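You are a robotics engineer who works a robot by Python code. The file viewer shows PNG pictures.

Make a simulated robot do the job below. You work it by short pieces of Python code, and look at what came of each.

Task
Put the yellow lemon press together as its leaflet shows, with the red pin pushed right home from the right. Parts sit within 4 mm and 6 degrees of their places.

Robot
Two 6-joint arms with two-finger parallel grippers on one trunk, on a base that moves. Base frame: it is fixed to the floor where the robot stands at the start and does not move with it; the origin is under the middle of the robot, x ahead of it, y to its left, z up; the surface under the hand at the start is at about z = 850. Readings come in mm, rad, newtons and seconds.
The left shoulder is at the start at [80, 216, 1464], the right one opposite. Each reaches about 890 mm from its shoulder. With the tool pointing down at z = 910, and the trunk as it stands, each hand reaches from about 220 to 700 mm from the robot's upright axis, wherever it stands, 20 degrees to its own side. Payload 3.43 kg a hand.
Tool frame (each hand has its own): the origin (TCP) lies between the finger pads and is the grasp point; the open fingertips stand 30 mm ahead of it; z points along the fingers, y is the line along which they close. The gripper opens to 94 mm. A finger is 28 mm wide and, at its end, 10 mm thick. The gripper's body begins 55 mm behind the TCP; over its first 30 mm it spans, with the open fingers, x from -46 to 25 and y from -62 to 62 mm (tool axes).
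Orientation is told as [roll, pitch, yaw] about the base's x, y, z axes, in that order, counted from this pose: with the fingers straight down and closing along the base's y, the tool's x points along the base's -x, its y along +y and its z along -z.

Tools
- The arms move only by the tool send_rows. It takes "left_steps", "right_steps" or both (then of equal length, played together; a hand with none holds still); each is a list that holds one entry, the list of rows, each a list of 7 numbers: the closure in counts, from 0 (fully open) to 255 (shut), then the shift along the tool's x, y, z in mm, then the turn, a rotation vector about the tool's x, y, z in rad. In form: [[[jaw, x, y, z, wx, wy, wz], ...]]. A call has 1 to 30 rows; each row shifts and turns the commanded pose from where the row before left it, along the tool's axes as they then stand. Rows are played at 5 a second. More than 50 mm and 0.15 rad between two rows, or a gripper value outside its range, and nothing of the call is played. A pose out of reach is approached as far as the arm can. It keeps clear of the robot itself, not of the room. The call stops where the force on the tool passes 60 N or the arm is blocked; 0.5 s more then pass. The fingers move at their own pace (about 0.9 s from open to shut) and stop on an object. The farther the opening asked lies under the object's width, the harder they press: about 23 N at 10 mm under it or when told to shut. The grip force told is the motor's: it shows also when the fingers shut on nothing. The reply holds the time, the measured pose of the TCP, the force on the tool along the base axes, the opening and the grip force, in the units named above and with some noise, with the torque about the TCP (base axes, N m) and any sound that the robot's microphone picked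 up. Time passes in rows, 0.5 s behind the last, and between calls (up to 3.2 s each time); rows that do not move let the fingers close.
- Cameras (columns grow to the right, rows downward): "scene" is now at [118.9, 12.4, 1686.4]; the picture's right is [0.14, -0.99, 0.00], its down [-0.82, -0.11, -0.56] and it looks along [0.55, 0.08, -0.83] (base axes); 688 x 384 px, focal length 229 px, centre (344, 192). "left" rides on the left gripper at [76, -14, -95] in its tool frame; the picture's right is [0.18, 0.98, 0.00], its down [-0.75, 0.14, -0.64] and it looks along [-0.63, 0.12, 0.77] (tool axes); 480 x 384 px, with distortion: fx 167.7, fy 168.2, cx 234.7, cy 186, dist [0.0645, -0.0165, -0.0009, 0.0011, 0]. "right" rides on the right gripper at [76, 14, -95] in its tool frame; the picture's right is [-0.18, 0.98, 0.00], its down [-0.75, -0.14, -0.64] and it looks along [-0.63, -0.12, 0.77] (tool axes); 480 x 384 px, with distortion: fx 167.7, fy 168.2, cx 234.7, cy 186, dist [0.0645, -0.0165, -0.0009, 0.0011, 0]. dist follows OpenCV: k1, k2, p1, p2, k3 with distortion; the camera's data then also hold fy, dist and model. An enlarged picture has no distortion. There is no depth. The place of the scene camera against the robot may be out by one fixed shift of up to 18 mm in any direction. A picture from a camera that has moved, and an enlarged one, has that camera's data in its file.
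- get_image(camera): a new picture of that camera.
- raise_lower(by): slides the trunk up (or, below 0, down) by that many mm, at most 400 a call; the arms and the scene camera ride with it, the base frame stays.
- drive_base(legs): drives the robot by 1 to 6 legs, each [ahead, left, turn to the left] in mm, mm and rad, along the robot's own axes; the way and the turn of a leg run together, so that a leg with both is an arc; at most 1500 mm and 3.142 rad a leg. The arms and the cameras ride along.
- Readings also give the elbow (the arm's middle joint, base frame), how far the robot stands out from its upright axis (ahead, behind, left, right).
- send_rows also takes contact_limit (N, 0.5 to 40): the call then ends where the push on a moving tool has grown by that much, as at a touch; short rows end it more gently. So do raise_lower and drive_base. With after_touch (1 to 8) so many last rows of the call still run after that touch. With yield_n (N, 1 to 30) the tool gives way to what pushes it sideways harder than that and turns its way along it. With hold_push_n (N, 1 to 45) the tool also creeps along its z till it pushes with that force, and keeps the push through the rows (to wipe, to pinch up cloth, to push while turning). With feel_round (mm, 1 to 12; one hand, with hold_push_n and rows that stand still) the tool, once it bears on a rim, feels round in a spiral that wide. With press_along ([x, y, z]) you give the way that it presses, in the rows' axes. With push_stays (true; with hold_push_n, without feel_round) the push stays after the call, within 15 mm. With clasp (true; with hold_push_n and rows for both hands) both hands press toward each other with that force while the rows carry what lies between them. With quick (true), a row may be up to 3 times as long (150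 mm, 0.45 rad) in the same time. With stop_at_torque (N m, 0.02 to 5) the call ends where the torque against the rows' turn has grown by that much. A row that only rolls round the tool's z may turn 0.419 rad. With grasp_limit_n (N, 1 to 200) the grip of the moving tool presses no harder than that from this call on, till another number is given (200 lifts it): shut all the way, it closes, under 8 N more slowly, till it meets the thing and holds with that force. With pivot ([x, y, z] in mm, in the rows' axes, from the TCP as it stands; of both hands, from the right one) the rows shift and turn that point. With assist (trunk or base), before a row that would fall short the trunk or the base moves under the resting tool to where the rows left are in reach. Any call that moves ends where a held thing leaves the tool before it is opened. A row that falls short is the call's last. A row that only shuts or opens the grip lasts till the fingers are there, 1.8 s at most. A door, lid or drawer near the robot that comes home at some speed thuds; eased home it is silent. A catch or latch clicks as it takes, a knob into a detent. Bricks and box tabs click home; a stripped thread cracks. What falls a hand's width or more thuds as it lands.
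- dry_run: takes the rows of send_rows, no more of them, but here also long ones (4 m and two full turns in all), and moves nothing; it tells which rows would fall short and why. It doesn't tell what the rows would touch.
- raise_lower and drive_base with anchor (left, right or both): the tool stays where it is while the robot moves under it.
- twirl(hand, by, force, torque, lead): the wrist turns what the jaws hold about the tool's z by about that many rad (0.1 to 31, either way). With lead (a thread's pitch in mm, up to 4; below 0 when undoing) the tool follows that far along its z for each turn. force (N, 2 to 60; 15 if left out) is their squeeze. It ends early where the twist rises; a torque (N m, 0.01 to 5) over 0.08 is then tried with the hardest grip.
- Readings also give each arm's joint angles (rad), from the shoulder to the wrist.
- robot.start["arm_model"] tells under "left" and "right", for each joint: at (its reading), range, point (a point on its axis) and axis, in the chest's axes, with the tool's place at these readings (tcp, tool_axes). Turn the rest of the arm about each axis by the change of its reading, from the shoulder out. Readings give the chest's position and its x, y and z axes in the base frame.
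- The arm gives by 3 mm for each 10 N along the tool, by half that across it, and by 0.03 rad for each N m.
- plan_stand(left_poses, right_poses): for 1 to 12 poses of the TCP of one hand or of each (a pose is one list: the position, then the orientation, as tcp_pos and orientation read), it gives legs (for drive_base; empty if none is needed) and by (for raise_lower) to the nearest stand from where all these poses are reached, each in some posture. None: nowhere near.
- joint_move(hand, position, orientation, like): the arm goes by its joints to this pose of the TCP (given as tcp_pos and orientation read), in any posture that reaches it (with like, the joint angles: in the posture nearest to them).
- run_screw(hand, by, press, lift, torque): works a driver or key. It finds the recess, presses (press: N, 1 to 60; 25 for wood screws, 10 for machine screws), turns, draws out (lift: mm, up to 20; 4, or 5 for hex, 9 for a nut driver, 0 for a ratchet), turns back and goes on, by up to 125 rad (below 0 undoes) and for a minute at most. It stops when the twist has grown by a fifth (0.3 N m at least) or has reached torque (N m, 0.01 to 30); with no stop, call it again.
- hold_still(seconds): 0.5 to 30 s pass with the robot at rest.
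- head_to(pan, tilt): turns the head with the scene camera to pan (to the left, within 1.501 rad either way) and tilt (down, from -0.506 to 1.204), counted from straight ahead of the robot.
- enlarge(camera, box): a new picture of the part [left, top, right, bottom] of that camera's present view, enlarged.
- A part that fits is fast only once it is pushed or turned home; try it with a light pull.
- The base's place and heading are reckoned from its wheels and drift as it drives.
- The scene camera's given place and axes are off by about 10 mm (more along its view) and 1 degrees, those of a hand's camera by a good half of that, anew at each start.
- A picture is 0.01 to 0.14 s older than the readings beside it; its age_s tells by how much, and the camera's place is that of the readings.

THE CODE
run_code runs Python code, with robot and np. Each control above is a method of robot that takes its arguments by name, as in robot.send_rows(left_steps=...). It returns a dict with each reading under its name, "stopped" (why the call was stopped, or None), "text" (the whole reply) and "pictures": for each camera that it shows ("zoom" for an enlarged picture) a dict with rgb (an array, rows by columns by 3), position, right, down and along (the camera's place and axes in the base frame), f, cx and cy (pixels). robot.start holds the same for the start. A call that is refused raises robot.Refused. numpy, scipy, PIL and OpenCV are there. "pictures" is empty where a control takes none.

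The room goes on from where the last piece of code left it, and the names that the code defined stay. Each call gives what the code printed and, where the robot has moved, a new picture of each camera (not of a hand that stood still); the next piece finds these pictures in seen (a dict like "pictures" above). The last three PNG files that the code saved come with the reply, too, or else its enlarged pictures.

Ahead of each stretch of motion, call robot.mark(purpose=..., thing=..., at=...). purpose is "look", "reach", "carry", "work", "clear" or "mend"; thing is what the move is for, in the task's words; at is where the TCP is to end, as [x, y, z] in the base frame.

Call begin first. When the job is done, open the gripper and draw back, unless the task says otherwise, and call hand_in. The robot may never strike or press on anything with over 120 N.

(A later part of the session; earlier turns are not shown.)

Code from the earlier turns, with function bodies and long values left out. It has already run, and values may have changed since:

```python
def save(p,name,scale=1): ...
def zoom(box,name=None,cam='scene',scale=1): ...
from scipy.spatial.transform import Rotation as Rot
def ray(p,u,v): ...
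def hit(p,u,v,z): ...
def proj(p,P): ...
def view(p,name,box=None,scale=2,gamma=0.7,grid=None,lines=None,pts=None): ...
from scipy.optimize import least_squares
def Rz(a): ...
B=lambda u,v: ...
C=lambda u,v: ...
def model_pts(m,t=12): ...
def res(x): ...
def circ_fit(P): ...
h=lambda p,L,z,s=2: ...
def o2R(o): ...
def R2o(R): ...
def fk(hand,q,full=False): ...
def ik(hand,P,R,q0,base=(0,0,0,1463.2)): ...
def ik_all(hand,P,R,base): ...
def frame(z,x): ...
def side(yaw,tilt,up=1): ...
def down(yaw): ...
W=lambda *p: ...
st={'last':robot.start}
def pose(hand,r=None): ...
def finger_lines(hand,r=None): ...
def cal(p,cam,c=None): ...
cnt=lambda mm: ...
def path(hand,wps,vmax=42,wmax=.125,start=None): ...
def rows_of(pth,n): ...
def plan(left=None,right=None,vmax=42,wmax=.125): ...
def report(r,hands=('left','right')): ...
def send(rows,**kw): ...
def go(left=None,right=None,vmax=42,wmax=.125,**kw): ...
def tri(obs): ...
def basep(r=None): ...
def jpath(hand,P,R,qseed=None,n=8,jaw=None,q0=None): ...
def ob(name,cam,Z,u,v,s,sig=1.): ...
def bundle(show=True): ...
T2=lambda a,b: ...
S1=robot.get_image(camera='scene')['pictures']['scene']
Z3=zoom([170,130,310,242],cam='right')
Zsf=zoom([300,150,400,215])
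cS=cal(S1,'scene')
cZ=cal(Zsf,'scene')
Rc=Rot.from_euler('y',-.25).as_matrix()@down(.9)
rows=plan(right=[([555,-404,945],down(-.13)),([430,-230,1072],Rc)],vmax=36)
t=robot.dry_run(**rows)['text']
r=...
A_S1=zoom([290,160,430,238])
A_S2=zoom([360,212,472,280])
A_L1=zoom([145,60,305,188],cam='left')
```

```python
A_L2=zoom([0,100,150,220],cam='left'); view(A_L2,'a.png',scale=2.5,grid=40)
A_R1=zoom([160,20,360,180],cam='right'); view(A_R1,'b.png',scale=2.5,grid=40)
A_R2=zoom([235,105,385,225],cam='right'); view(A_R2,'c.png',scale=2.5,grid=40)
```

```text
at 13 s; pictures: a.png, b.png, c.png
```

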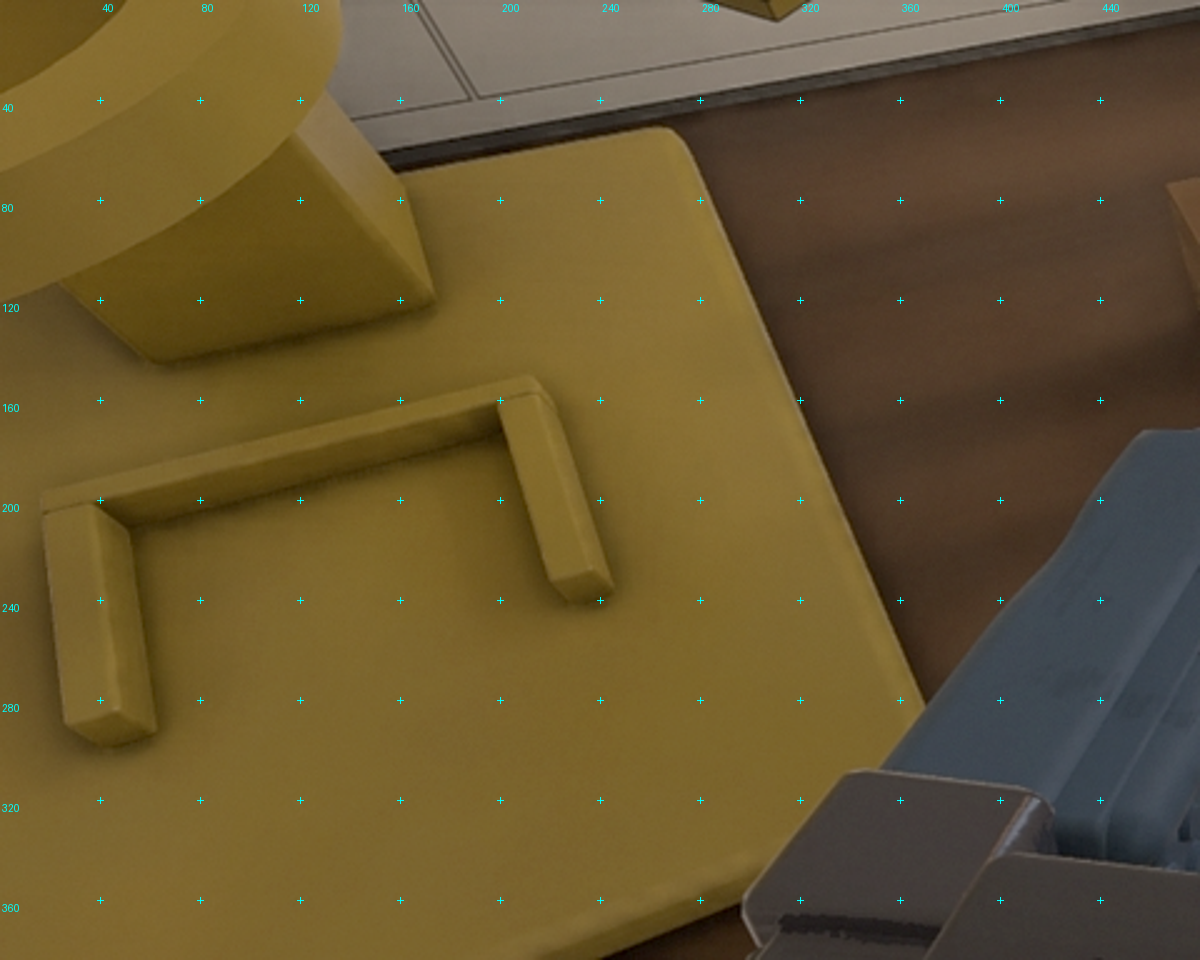

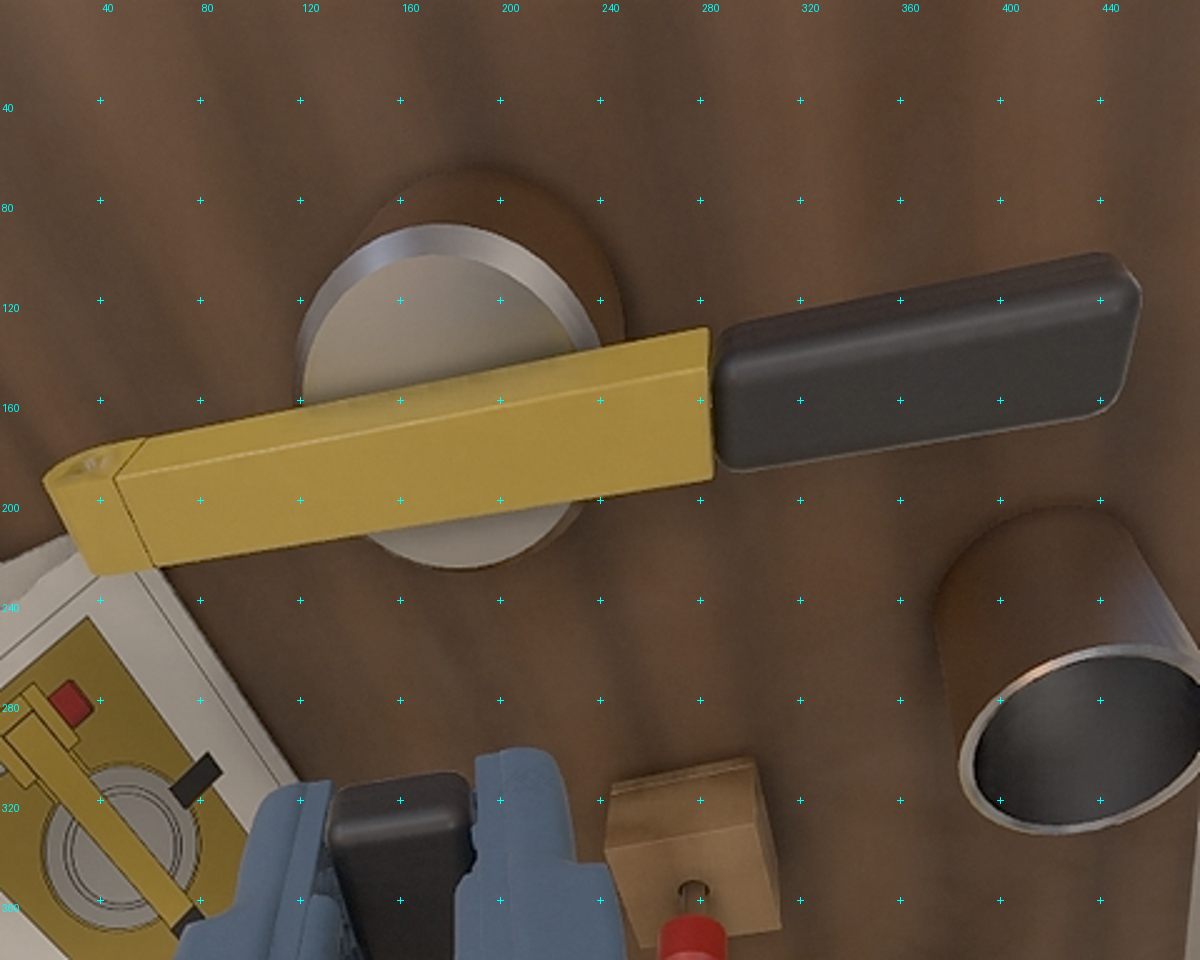

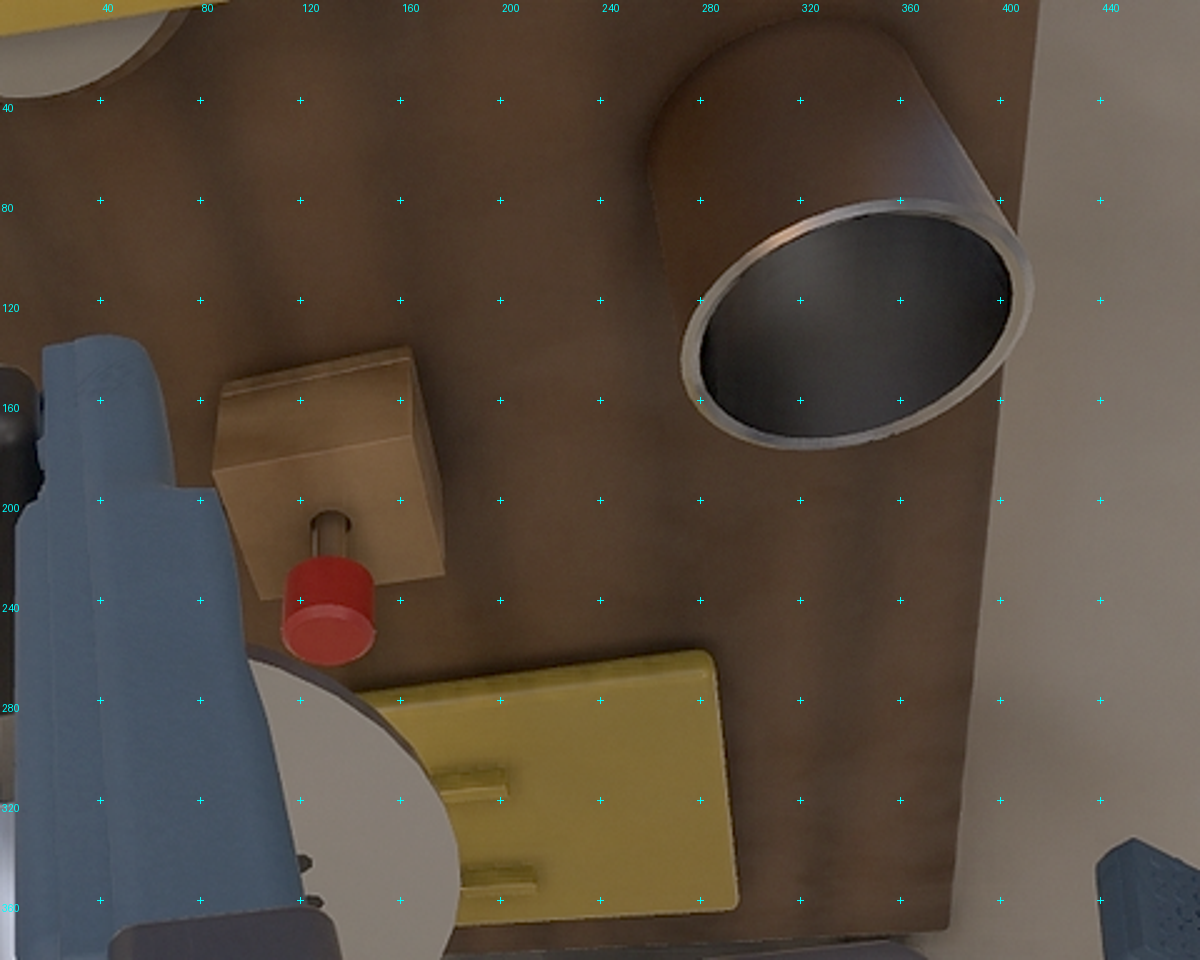

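```python
s2=lambda u,v:(100+u/2.7,v/2.7); s1=lambda u,v:(150+u/3,v/3)
for n,a,b,c in [('bFR',(309,369),(326,554),(412,435)),('bBR',(406,217),(242,430),(213,470)),('bBL',(231,114),(38,472),(260,599)),('bFL',(131,263),(115,608),(445,574)),('bFRb',(290,422),(330,659),(409,346)),('pintop',(293,169),(156,357),(329,639))]:
    ob(n,'scene',A_S2,*s2(*a),1,1.3); ob(n,'left',A_L1,*b,2.5,1.3); ob(n,'right',A_R2,*c,2.5,1.3)
for n,a,b,c in [('ljL',(819,658),(808,349),(714,478)),('ljR',(903,723),(878,345),(707,367)),('lsL',None,(606,86),(154,567)),('lsR',None,(671,85),(115,478))]:
    if a: ob(n,'scene',A_S2,*s2(*a),1,1.3)
    ob(n,'left',A_L1,*b,2.5,1.3); ob(n,'right',A_R1,*c,2.5,1.3)
for n,a,b,c in [('gRo',(510,817),(594,570),(508,785)),('gRi',(493,807),(551,582),(509,796)),('gLi',(322,708),(117,708),(537,881)),('gLo',(306,700),(65,722),(538,891)),('gBL',(409,566),(42,494),None),('gBR',(607,679),(532,374),None),('gBLi',(414,587),(94,504),None),('colFL',(511,513),(152,363),None)]:
    ob(n,'scene',A_S1,*s1(*a),1,1.6); ob(n,'left',A_L2,*b,2.5,1.6)
    if c: ob(n,'right',A_R2,*c,2.5,2)
X=bundle()
for k,v in X.items(): print(k,v.round(1))
def circ3(sets,z0):
    def f(x): return np.concatenate([[np.linalg.norm(hit(p,*q,x[2])[:2]-x[:2])-x[3] for q in L] for p,L in sets])
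    c,r_=circ_fit([hit(sets[0][0],*q,z0) for q in sets[0][1]]); s=least_squares(f,[c[0],c[1],z0,r_]); return s.x.round(2),s.fun.std().round(2)
d25=lambda L:[(u/2.5,v/2.5) for u,v in L]
cS2=cal(A_S2,'scene'); cL1=cal(A_L1,'left'); cR2=cal(A_R2,'right'); cR1=cal(A_R1,'right'); cS1=cal(A_S1,'scene'); cL2=cal(A_L2,'left')
print('cup rim',circ3([(cS2,[s2(*q) for q in [(161,670),(195,592),(275,562),(370,600),(420,700),(390,783),(310,816),(205,772)]]),(cL1,d25([(518,625),(555,568),(635,547),(730,573),(792,660),(760,720),(680,744),(570,712)])),(cR2,d25([(681,360),(730,265),(830,208),(910,198),(1000,222),(1034,290),(985,385),(880,441),(800,449),(710,420)]))],920))
print('cup bottom',circ_fit([hit(cL1,*q,849) for q in d25([(505,850),(525,895),(570,925),(620,935),(670,926),(700,898)])]+[hit(cR2,*q,849) for q in d25([(650,150),(680,80),(750,30),(830,17),(890,38)])]))
print('dome top flat',circ3([(cS2,[s2(*q) for q in [(823,500),(850,430),(940,401),(1000,412),(1110,510),(1126,570),(1090,655),(1010,683),(950,674)]]),(cR1,d25([(303,385),(335,305),(430,254),(520,280),(570,345),(400,558),(460,568),(540,535)]))],892))
ri=[s1(*q) for q in [(288,510),(320,420),(380,378),(450,369),(540,395),(595,455),(609,520),(580,590),(520,630),(450,641),(370,622),(310,570)]]
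ro=[s1(*q) for q in [(240,505),(275,405),(350,350),(440,332),(640,460),(655,520),(620,605),(540,665),(450,681),(350,660),(275,600)]]
print('ring inner',circ3([(cS1,ri),(cL2,d25([(5,92),(60,66),(110,33),(140,8)]))],972))
print('ring outer',circ3([(cS1,ro),(cL2,d25([(5,170),(100,125),(180,72),(240,12)]))],972))
for z in (970,973): print(circ_fit([hit(cS1,*q,z) for q in ri]),circ_fit([hit(cS1,*q,z) for q in ro]))
```

```text
scene [-7.811  3.343 14.632] [  5.828 -18.317   4.033]
left [ 3.313 -1.218 -9.197] [-5.723 -0.068 -0.112]
right [ 3.8   -2.25   4.427] [ 2.36   5.805 -9.427]
rms 0.5093066944321094 max 1.734721132054307 fix [ 2.1 -0.1  2.3  0.1  1.5  0.9  0.9 -0.1 -0.  -0.8  0.4 -2.3 -0.5 -0.1 -1.1  0.4 -0.2  1.4 -0.1  1.3 -0.3  0.4 -1.9 -0.3 -1.4 -0.5 -2.4 -0.1]
ag [605.9 -70.4 878.5]
bBL [778.2 558.5 887.2]
bBR [769.4 510.3 887.2]
bFL [729.5 567.  887.5]
bFR [721.3 518.7 887.3]
bFRb [721.8 518.7 853. ]
colFL [840.8 723.  868.4]
cu [ 581.3 -248.   878.4]
gBL [808.9 740.5 874.1]
gBLi [803.8 735.7 873.3]
gBR [797.2 674.2 876.1]
gLi [756.  741.5 875.5]
gLo [756.8 747.  875.9]
gRi [748.6 687.3 874.9]
gRo [747.4 681.4 875. ]
hub [ 716.9 -175.9  906. ]
knob [ 752.6 -222.4  914.4]
ljL [687.6 397.8 922.9]
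ljR [681.3 377.8 922. ]
lsL [813.7 356.4 921.9]
lsR [806.4 336.2 922. ]
nut [739.3 -23.  866.3]
pintop [749.1 538.6 927.2]
s0 [ 353.3   83.7 1033.1]
s1 [ 337.4   75.9 1035. ]
s2 [ 300.5   56.3 1033.1]
s3 [ 285.2   48.3 1032.9]
tip [ 627.2 -418.7  903.7]
cup rim (array([633.76, 498.74, 921.32,  27.76]), np.float64(0.65))
cup bottom (array([634.603, 498.746]), np.float64(24.37381300328518))
dome top flat (array([740.12, 368.88, 899.63,  33.59]), np.float64(0.7))
ring inner (array([771.27, 711.05, 975.95,  40.35]), np.float64(0.67))
ring outer (array([770.69, 711.61, 976.78,  51.58]), np.float64(0.58))
(array([774.907, 712.758]), np.float64(40.66371034110187)) (array([774.836, 713.443]), np.float64(52.08777493985216))
(array([773.074, 711.95 ]), np.float64(40.49000472236046)) (array([773.003, 712.633]), np.float64(51.865268456806284))
at 13 s; pictures: none, as the robot has not moved
```

```python
Rg=side(-.8,.28); cupP=np.array([634,498.7,895.]); Pg=cupP-12*Rg[:,2]
rows=plan(left=[(Pg-55*Rg[:,2]+[0,0,14],Rg,cnt(82)),(Pg,Rg)],vmax=28)
t=robot.dry_run(**rows)['text']; print(t)
if 'every row' in t:
    robot.mark(purpose='reach',thing='cup of the lemon press',at=Pg.tolist())
    r=send(rows); r5=r
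    B_L=zoom([140,90,340,250],cam='left'); view(cal(B_L,'left'),'a.png',scale=2.5,grid=40,lines=finger_lines('left'))
    B_S=zoom([335,220,447,285]); view(cal(B_S,'scene'),'b.png',scale=2,lines=finger_lines('left'))
```

```text
every row is in reach
stopped: None | t 15.2 | chest [232.4, 465.8, 1463.8]
left [626.4, 506.8, 900.9] [-0.007, 1.291, 2.333] F [0.2, 0.3, 0.3] T [0.0, -0.01, 0.05] open 81.7 0.0 q [-0.499, -0.208, 0.0, 1.422, 1.611, -0.571, 1.337]
left joints allow a turn about the tool's z of [4.363, -1.571]
at 15 s; pictures: scene, left, a.png, b.png
```

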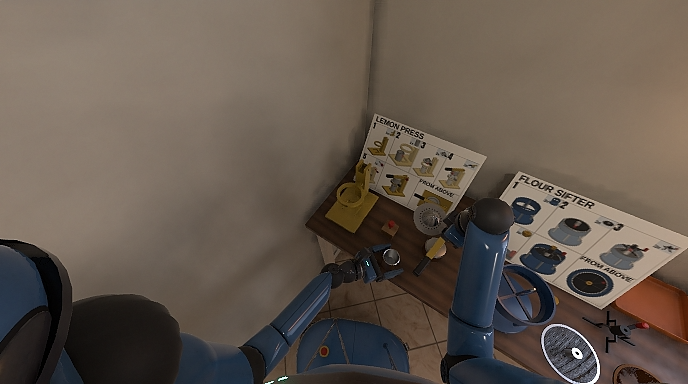

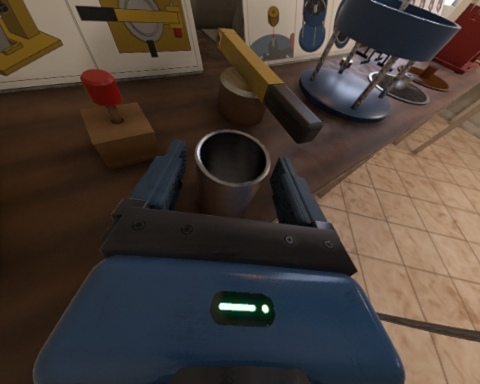

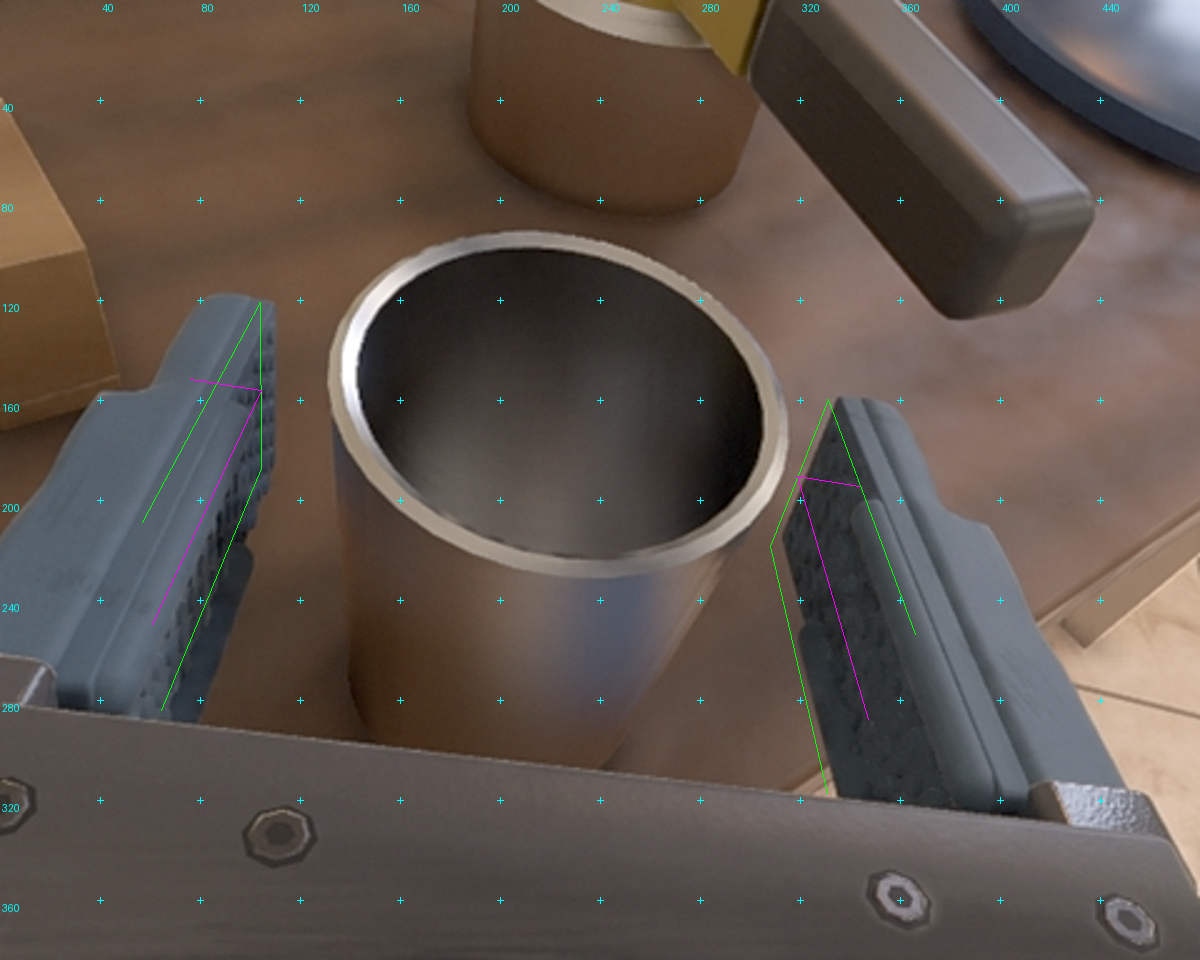

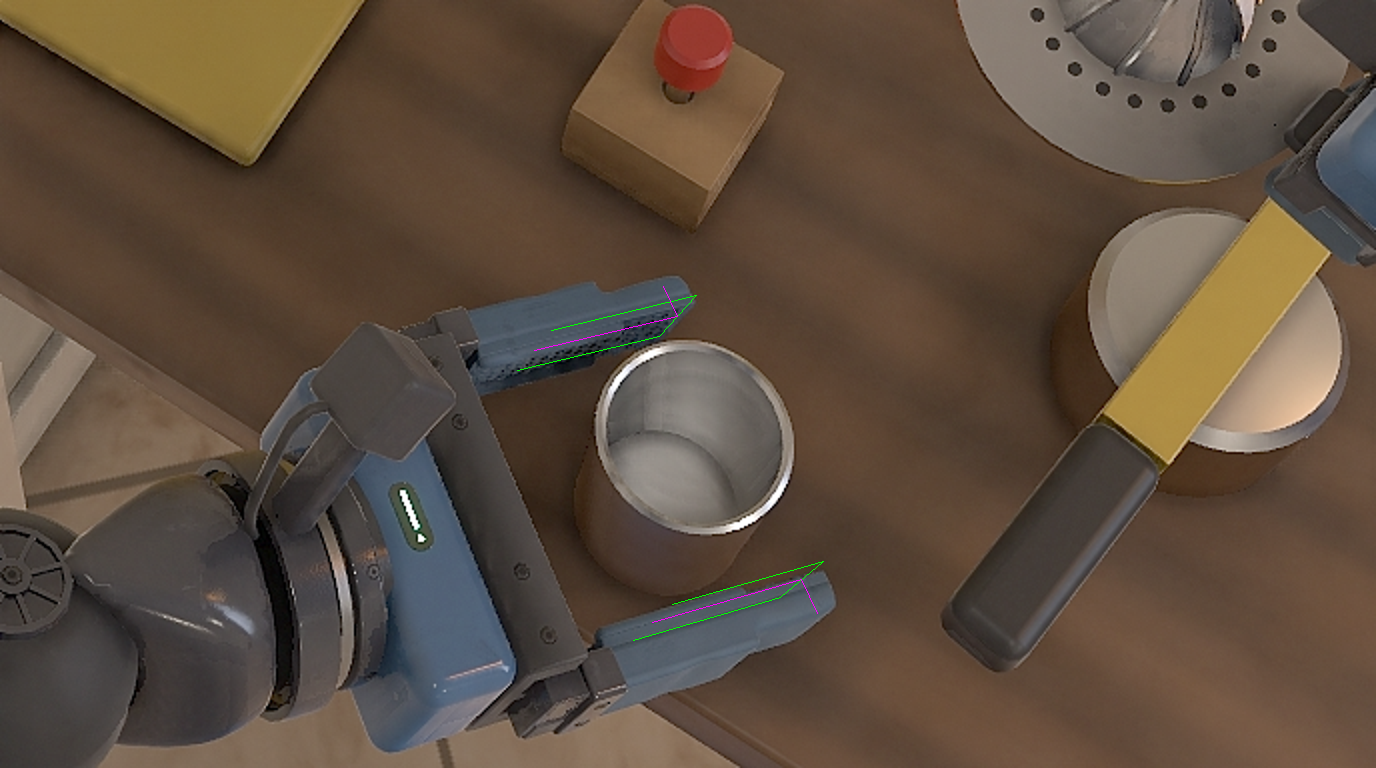

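```python
B_L2=zoom([60,20,300,212],cam='left'); view(B_L2,'c.png',scale=2.5,grid=40)
r=send({'left_steps':[[[255,0,0,0,0,0,0]]]}); r6=r
P,R=pose('left'); cup_t=R.T@(np.array([634,498.7,853])-P); cup_t[1]=0; print('cup bottom in tool',cup_t)
so=np.array([771.3,711.4,853]); sy=-.139
def cup_tcp(p,yaw): R=side(yaw,.28); return np.array(p)-R@cup_t,R
if 45<r['left_opening']<58:
    wp=[cup_tcp([634,506,878],-.78),cup_tcp([668,640,886],-.45),cup_tcp(W(-56,0,20),-.25)]
    rows=plan(left=wp,vmax=32); t=robot.dry_run(**rows)['text']; print(t)
    if 'every row' in t:
        robot.mark(purpose='carry',thing='cup of the lemon press',at=cup_tcp(W(0,0,13),-.25)[0].tolist())
        r=send(rows); r7=r
        C_L=zoom([120,30,360,222],cam='left'); view(C_L,'a.png',scale=2.5,grid=40)
        C_S=zoom([280,156,430,240]); view(C_S,'b.png',box=[130,0,490,384],scale=3,grid=20)
```

```text
stopped: None | t 16.6 | chest [232.5, 465.8, 1463.8]
left [626.8, 506.4, 901.0] [-0.002, 1.289, 2.337] F [0.8, 0.0, 0.9] T [-0.05, 0.04, -0.02] open 56.0 22.5 q [-0.501, -0.208, 0.0, 1.426, 1.597, -0.569, 1.353]
left_mean force [0.13, -0.02, 0.51]
right_mean force [0.02, 0.23, -1.12]
left joints allow a turn about the tool's z of [4.363, -1.571]
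cup bottom in tool [-43.176   0.     23.473]
every row is in reach
stopped: None | t 19.0 | chest [232.6, 465.7, 1463.8]
left [702.5, 721.5, 918.5] [-0.01, 1.293, 2.887] F [0.3, 0.3, -0.1] T [0.02, 0.0, -0.02] open 56.0 23.1 q [-0.028, -0.154, 0.0, 1.44, 1.511, -0.496, 1.48]
left joints allow a turn about the tool's z of [4.363, -1.396]
at 19 s; pictures: scene, left, c.png, a.png, b.png
```

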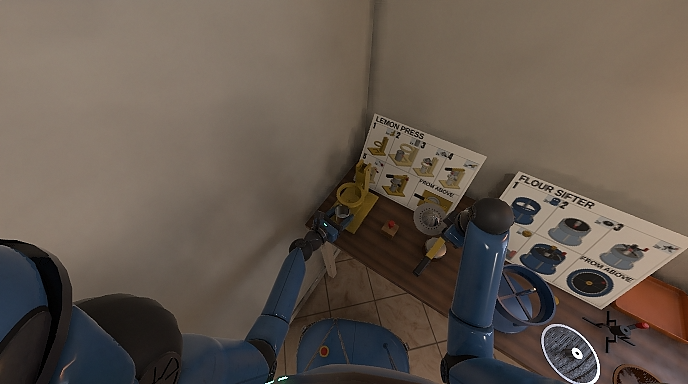

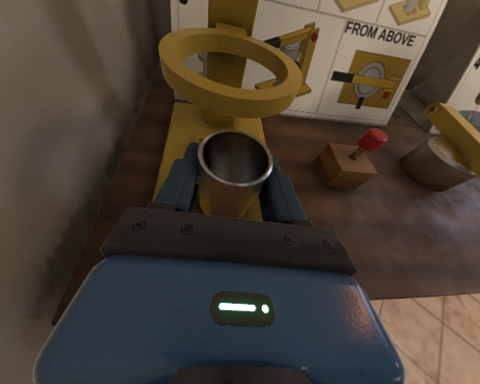

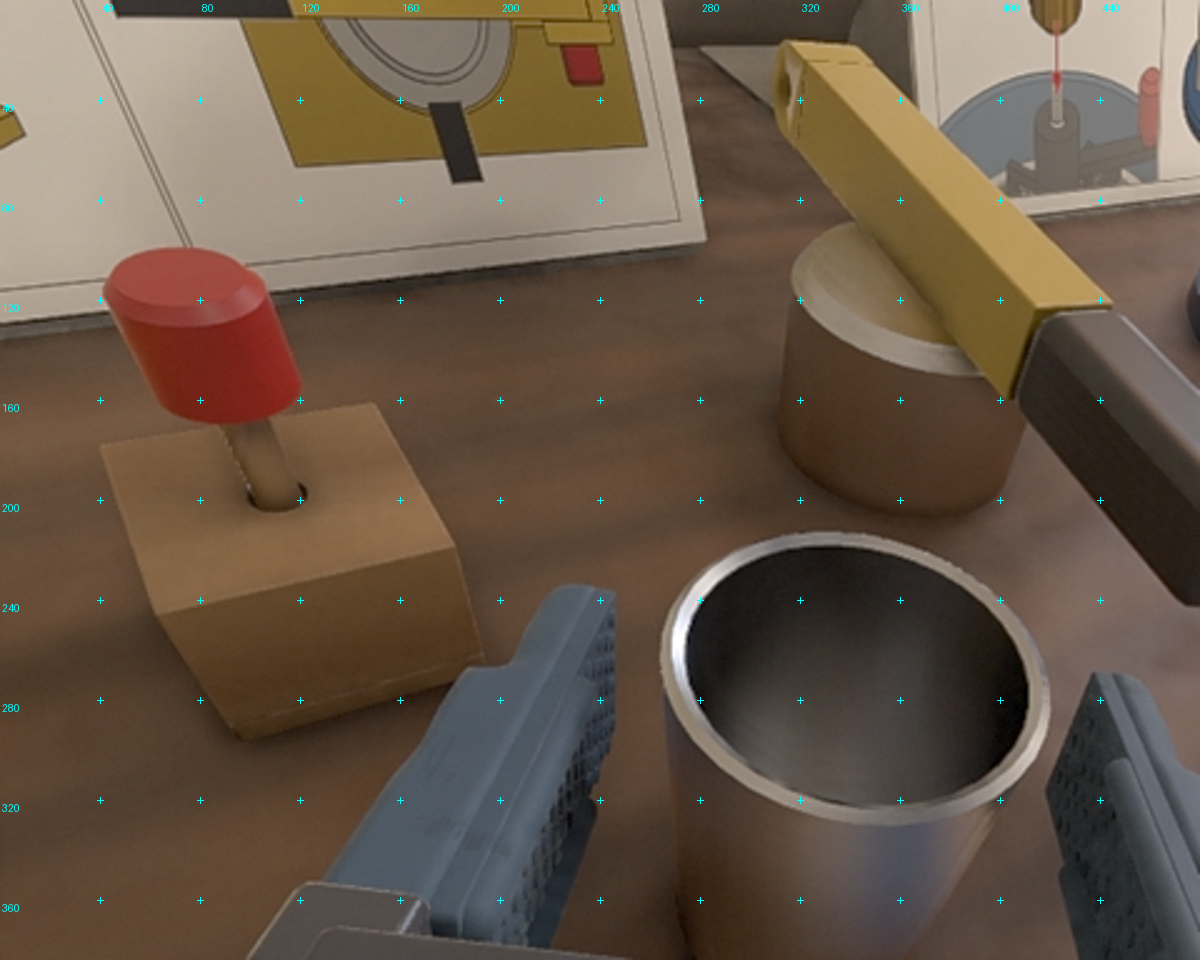

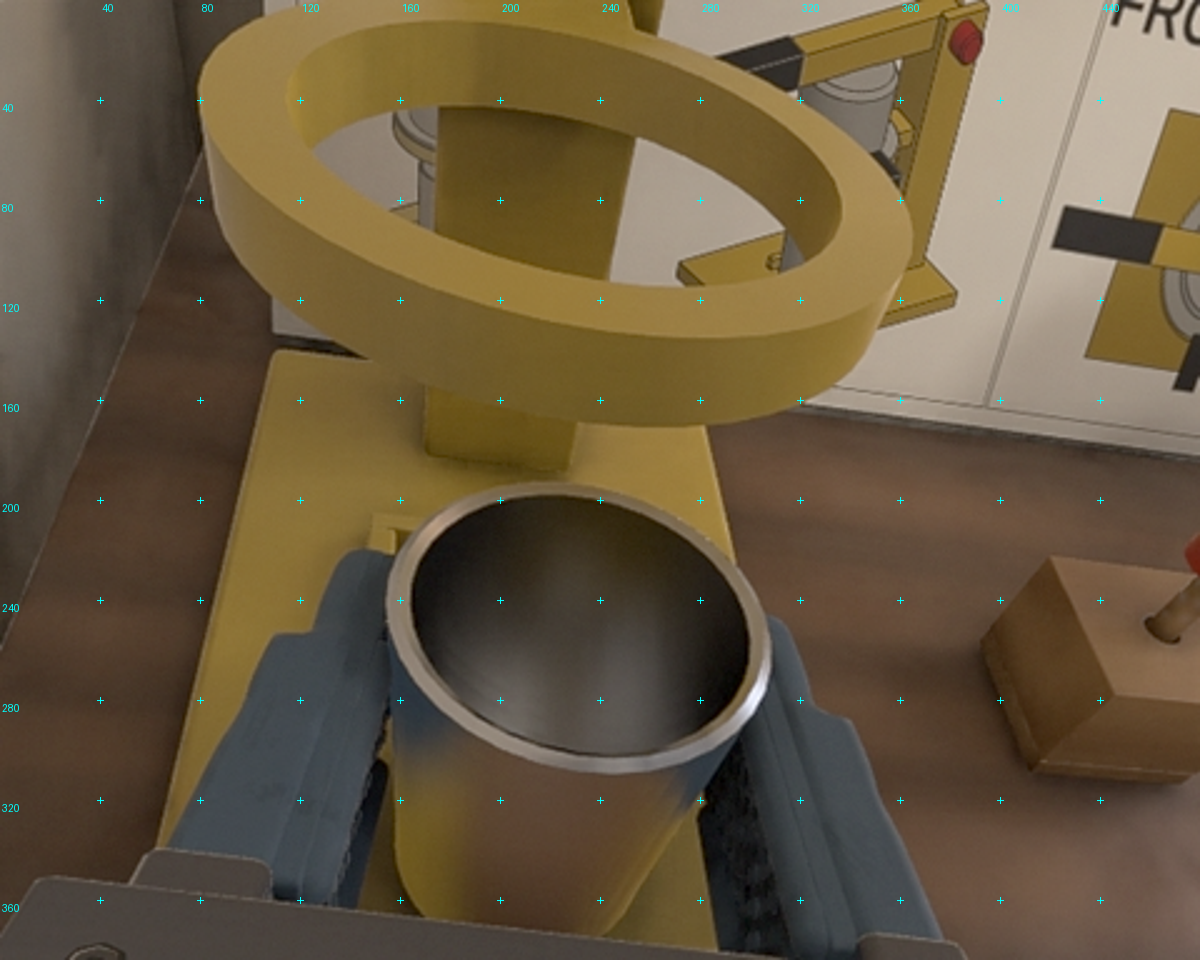

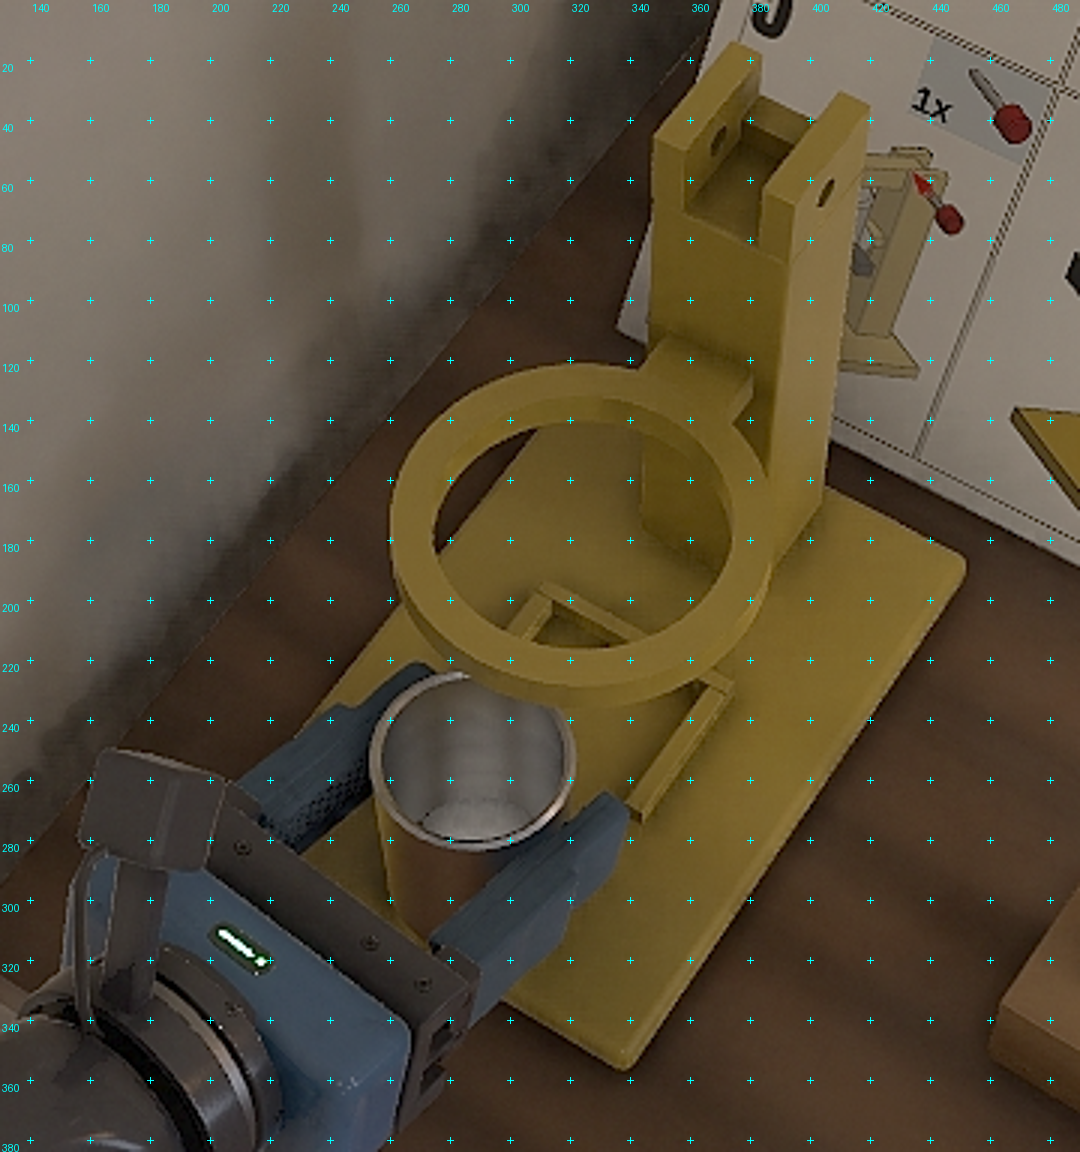

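```python
for n,q in dict(bFR=(456,546),bBR=(373,403),bBL=(100,446),bFL=(159,613),pintop=(181,273),ljL=(1034,307),ljR=(1112,303),lsL=(807,62),lsR=(873,63)).items(): ob(n,'left',B_L2,*q,2.5,1.3)
for n,q in dict(bBL=(1052,557),bFL=(1116,696),gBL=(373,513),gBLi=(392,529),colFL=(425,456)).items(): ob(n,'left',C_L,*q,2.5,1.3)
for n,q in dict(bFR=(708,190),bBR=(783,72),bFL=(570,110),pintop=(697,35),ljL=(1106,413),ljR=(1169,463)).items(): ob(n,'scene',B_S,*q,2,1.3)
X=bundle()
s3=lambda u,v:(130+u/3,v/3)
SN='x0 y0 z0 yaw cf cb cw sw H Hs Hh xh Hr Tr Ri Ro gw go gx gb gf gh wx wh'.split()   # z0 = top of the base plate
def stand_obs(g):
    S=[((g.cf,g.cw,g.H),(653,136)),((g.cf,g.sw,g.H),(684,151)),((g.cb,g.sw,g.H),(761,54)),((g.cb,g.cw,g.H),(732,41)),
    ((g.cf,-g.sw,g.H),(763,190)),((g.cf,-g.cw,g.H),(794,205)),((g.cb,-g.cw,g.H),(870,106)),((g.cb,-g.sw,g.H),(840,92)),
    ((g.cf,-g.cw,g.Hs),(787,265)),((g.cf,g.sw,g.Hs),(682,211)),((g.xh,g.sw,g.Hh),(718,141)),((g.xh,-g.cw,g.Hh),(826,192)),
    ((g.wx,g.sw,g.wh),(745,113)),((g.cb,g.sw,g.wh),(760,94)),
    ((g.cf,g.cw,0),(642,528)),((g.cb,-g.cw,0),(822,507)),((g.gb,g.go,g.gh),(548,581)),((g.gx,g.gw,g.gh),(553,599)),((g.gb,-g.go,g.gh),(736,684)),((g.gx,-g.gw,g.gh),(712,686)),((g.gf,-g.go,g.gh),(643,811)),((g.gf,-g.gw,g.gh),(627,802))]
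    L2=[((g.gf,-g.go,g.gh),(594,570)),((g.gf,-g.gw,g.gh),(551,582)),((g.gf,g.gw,g.gh),(117,708)),((g.gf,g.go,g.gh),(65,722)),((g.gb,g.go,g.gh),(42,494)),((g.gb,-g.go,g.gh),(532,374)),((g.gx,g.gw,g.gh),(94,504)),((g.gx,-g.gw,g.gh),(497,402)),((g.cf,g.cw,0),(152,363)),((g.cf,-g.cw,0),(436,299)),((g.gf,g.gw,0),(158,732)),((g.gf,-g.go,0),(614,592)),((g.gx,g.gw,0),(129,528))]
    L3=[((g.cf,g.cw,0),(425,456)),((g.cf,-g.cw,0),(570,471)),((g.gb,g.go,g.gh),(373,513)),((g.gx,g.gw,g.gh),(392,529))]
    return [(cC,P,s3(*q)) for P,q in S]+[(cL2,P,np.array(q)/2.5) for P,q in L2]+[(cL3,P,np.array(q)/2.5) for P,q in L3]
cC=cal(C_S,'scene'); cL2=cal(A_L2,'left'); cL3=cal(C_L,'left')
ringobs=[(cC,[s3(*q) for q in [(433,530),(463,445),(520,405),(588,396),(670,422),(720,480),(733,535),(705,603),(650,640),(588,650),(510,631),(455,585)]],'Ri',0),
(cC,[s3(*q) for q in [(390,520),(425,430),(500,376),(580,362),(775,535),(740,622),(670,672),(588,687),(490,664),(420,605)]],'Ro',0),
(cL3,d25([(287,95),(330,40),(440,19),(600,45),(750,110),(843,205),(810,258),(680,287),(520,261),(380,205),(310,145)]),'Ri',0),
(cL3,d25([(199,90),(240,27),(913,240),(860,305),(690,337),(500,306),(340,242),(230,160),(800,95),(880,165)]),'Ro',0),
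(cL3,d25([(300,322),(420,382),(560,419),(680,427),(800,406)]),'Ro',1)]
def sres(x):
    g=type('o',(),dict(zip(SN,x))); R=Rz(g.yaw); o=np.array([g.x0,g.y0,g.z0]); r=[]
    for p,P,q in stand_obs(g):
        Pw=o+R@np.array(P); r+=list((proj(p,Pw)[0]-q)*((Pw-p['position'])@p['along'])/p['f'])
    for p,L,k,b in ringobs:
        for q in L: r.append(np.linalg.norm((hit(p,*q,g.z0+g.Hr-b*g.Tr)-o)[:2])-getattr(g,k))
    return r
s=least_squares(sres,[771,711,867,-.14,68,107,20,12,189,163,174,87,111,12,40,51,28,33,30,35,-17,7,100,175]); SM=dict(zip(SN,s.x)); print({k:round(float(v),3 if k=='yaw' else 1) for k,v in SM.items()},np.std(s.fun))
so=np.array([SM['x0'],SM['y0'],SM['z0']]); sy=SM['yaw']; toS=lambda P:Rz(sy).T@(np.array(P)-so)
c,e=circ3([(cC,[s3(*q) for q in [(369,755),(395,700),(440,674),(560,714),(577,762),(548,826),(480,851),(400,822)]]),(cL3,d25([(387,600),(435,515),(550,481),(680,520),(755,595),(772,660),(720,745),(610,773),(480,735),(410,670)]))],940)
print('cup rim',c,e,toS(c[:3])); P,R=pose('left'); print('by hand',toS(P+R@cup_t))
for k in ('pintop','bFR','bFRb','ljL','ljR','lsL','lsR'): print(k,X[k])
```

```text
scene [-9.845  1.204  9.682] [  4.712 -17.423   3.933]
left [  3.055   0.076 -12.255] [-4.845  3.513 -0.406]
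right [ 4.074 -1.984  3.85 ] [ 2.282  4.777 -9.02 ]
rms 0.6171684226309577 max 2.2030032839512397 fix [ 2.3 -0.3  2.4 -0.2  1.1  0.7  0.5 -0.4  0.9 -1.3  1.2 -3.2 -2.  -0.9 -2.3 -0.8  0.6  1.6  0.8  1.4  0.3  0.1 -1.9 -0.5 -1.4 -0.8 -2.7 -0.3]
{'x0': 773.0, 'y0': 714.0, 'z0': 865.8, 'yaw': -0.14, 'cf': 68.0, 'cb': 106.8, 'cw': 21.1, 'sw': 11.9, 'H': 185.7, 'Hs': 160.6, 'Hh': 172.4, 'xh': 85.4, 'Hr': 109.5, 'Tr': 11.4, 'Ri': 40.3, 'Ro': 51.7, 'gw': 27.9, 'go': 33.8, 'gx': 28.3, 'gb': 33.2, 'gf': -18.7, 'gh': 6.6, 'wx': 99.2, 'wh': 170.4} 0.7686244187072085
cup rim [712.91 718.36 939.25  27.83] 0.92 [-60.139  -4.122  73.401]
by hand [-60.198  -3.459   4.694]
pintop [749.008 538.991 927.799]
bFR [721.037 519.007 887.408]
bFRb [721.738 518.938 852.878]
ljL [687.198 397.316 923.872]
ljR [680.611 377.45  923.618]
lsL [812.611 355.909 923.369]
lsR [805.324 336.009 923.932]
at 19 s; pictures: none, as the robot has not moved
```

```python
def circle(c,r,n=48,R=np.eye(3)): a=np.linspace(0,2*np.pi,n); return np.array(c)+np.c_[r*np.cos(a),r*np.sin(a),0*a]@R.T
def stand_lines():
    g=type('o',(),SM); L=[circle(W(0,0,g.Hr),g.Ri),circle(W(0,0,g.Hr),g.Ro)]
    w=lambda A:np.array([W(*p) for p in A])
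    L.append(w([(g.gf,g.gw,g.gh),(g.gx,g.gw,g.gh),(g.gx,-g.gw,g.gh),(g.gf,-g.gw,g.gh),(g.gf,-g.go,g.gh),(g.gb,-g.go,g.gh),(g.gb,g.go,g.gh),(g.gf,g.go,g.gh),(g.gf,g.gw,g.gh)]))
    for s_ in (1,-1):
        L.append(w([(g.cf,s_*g.cw,0),(g.cf,s_*g.cw,g.H),(g.cb,s_*g.cw,g.H),(g.cb,s_*g.sw,g.H),(g.cf,s_*g.sw,g.H),(g.cf,s_*g.sw,g.Hs),(g.cf,0,g.Hs)]))
    L.append(w([(g.cf,g.cw,0),(g.cf,-g.cw,0),(g.cb,-g.cw,0)]))
    return L
print('ring',circ3([(ringobs[0][0],ringobs[0][1]),(ringobs[2][0],ringobs[2][1])],975),circ3([(ringobs[1][0],ringobs[1][1]),(ringobs[3][0],ringobs[3][1])],975))
print([toS(hit(cC,*s3(*q),so[2]+6.6)).round(1) for q in [(553,599),(712,686),(627,802)]], toS(hit(cL3,392/2.5,529/2.5,so[2]+6.6)),[toS(hit(cL3,*q,so[2])) for q in d25([(425,456),(570,471)])])
cupl=[(circle(c[:3],c[3]),(255,0,255)),(circle(P+R@cup_t,26),(255,0,255))]
view(cL3,'a.png',scale=2.5,lines=stand_lines()+cupl); view(cC,'b.png',box=[130,0,490,384],scale=3,lines=stand_lines()+cupl)
C_R=zoom([250,165,350,245],cam='right'); view(cal(C_R,'right'),'c.png',scale=2.5,lines=stand_lines()+cupl)
print(A_S1['position'],C_S['position'],A_R2['position'],C_R['position'])
```

```text
ring (array([772.93, 714.16, 975.19,  40.35]), np.float64(1.19)) (array([773.22, 713.84, 975.63,  51.75]), np.float64(1.01))
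[array([28.4, 27.5,  6.6]), array([ 28.3, -28.8,   6.6]), array([-18.6, -28.3,   6.6])] [28.613 28.832  6.6  ] [array([67.836, 21.83 ,  0.   ]), array([ 68.605, -20.694,   0.   ])]
[ 344.1  514.4 1686.3] [ 343.5  513.2 1686.4] [ 651.1  302.9 1149.1] [ 651.2  302.4 1149.6]
at 19 s; pictures: a.png, b.png, c.png
```

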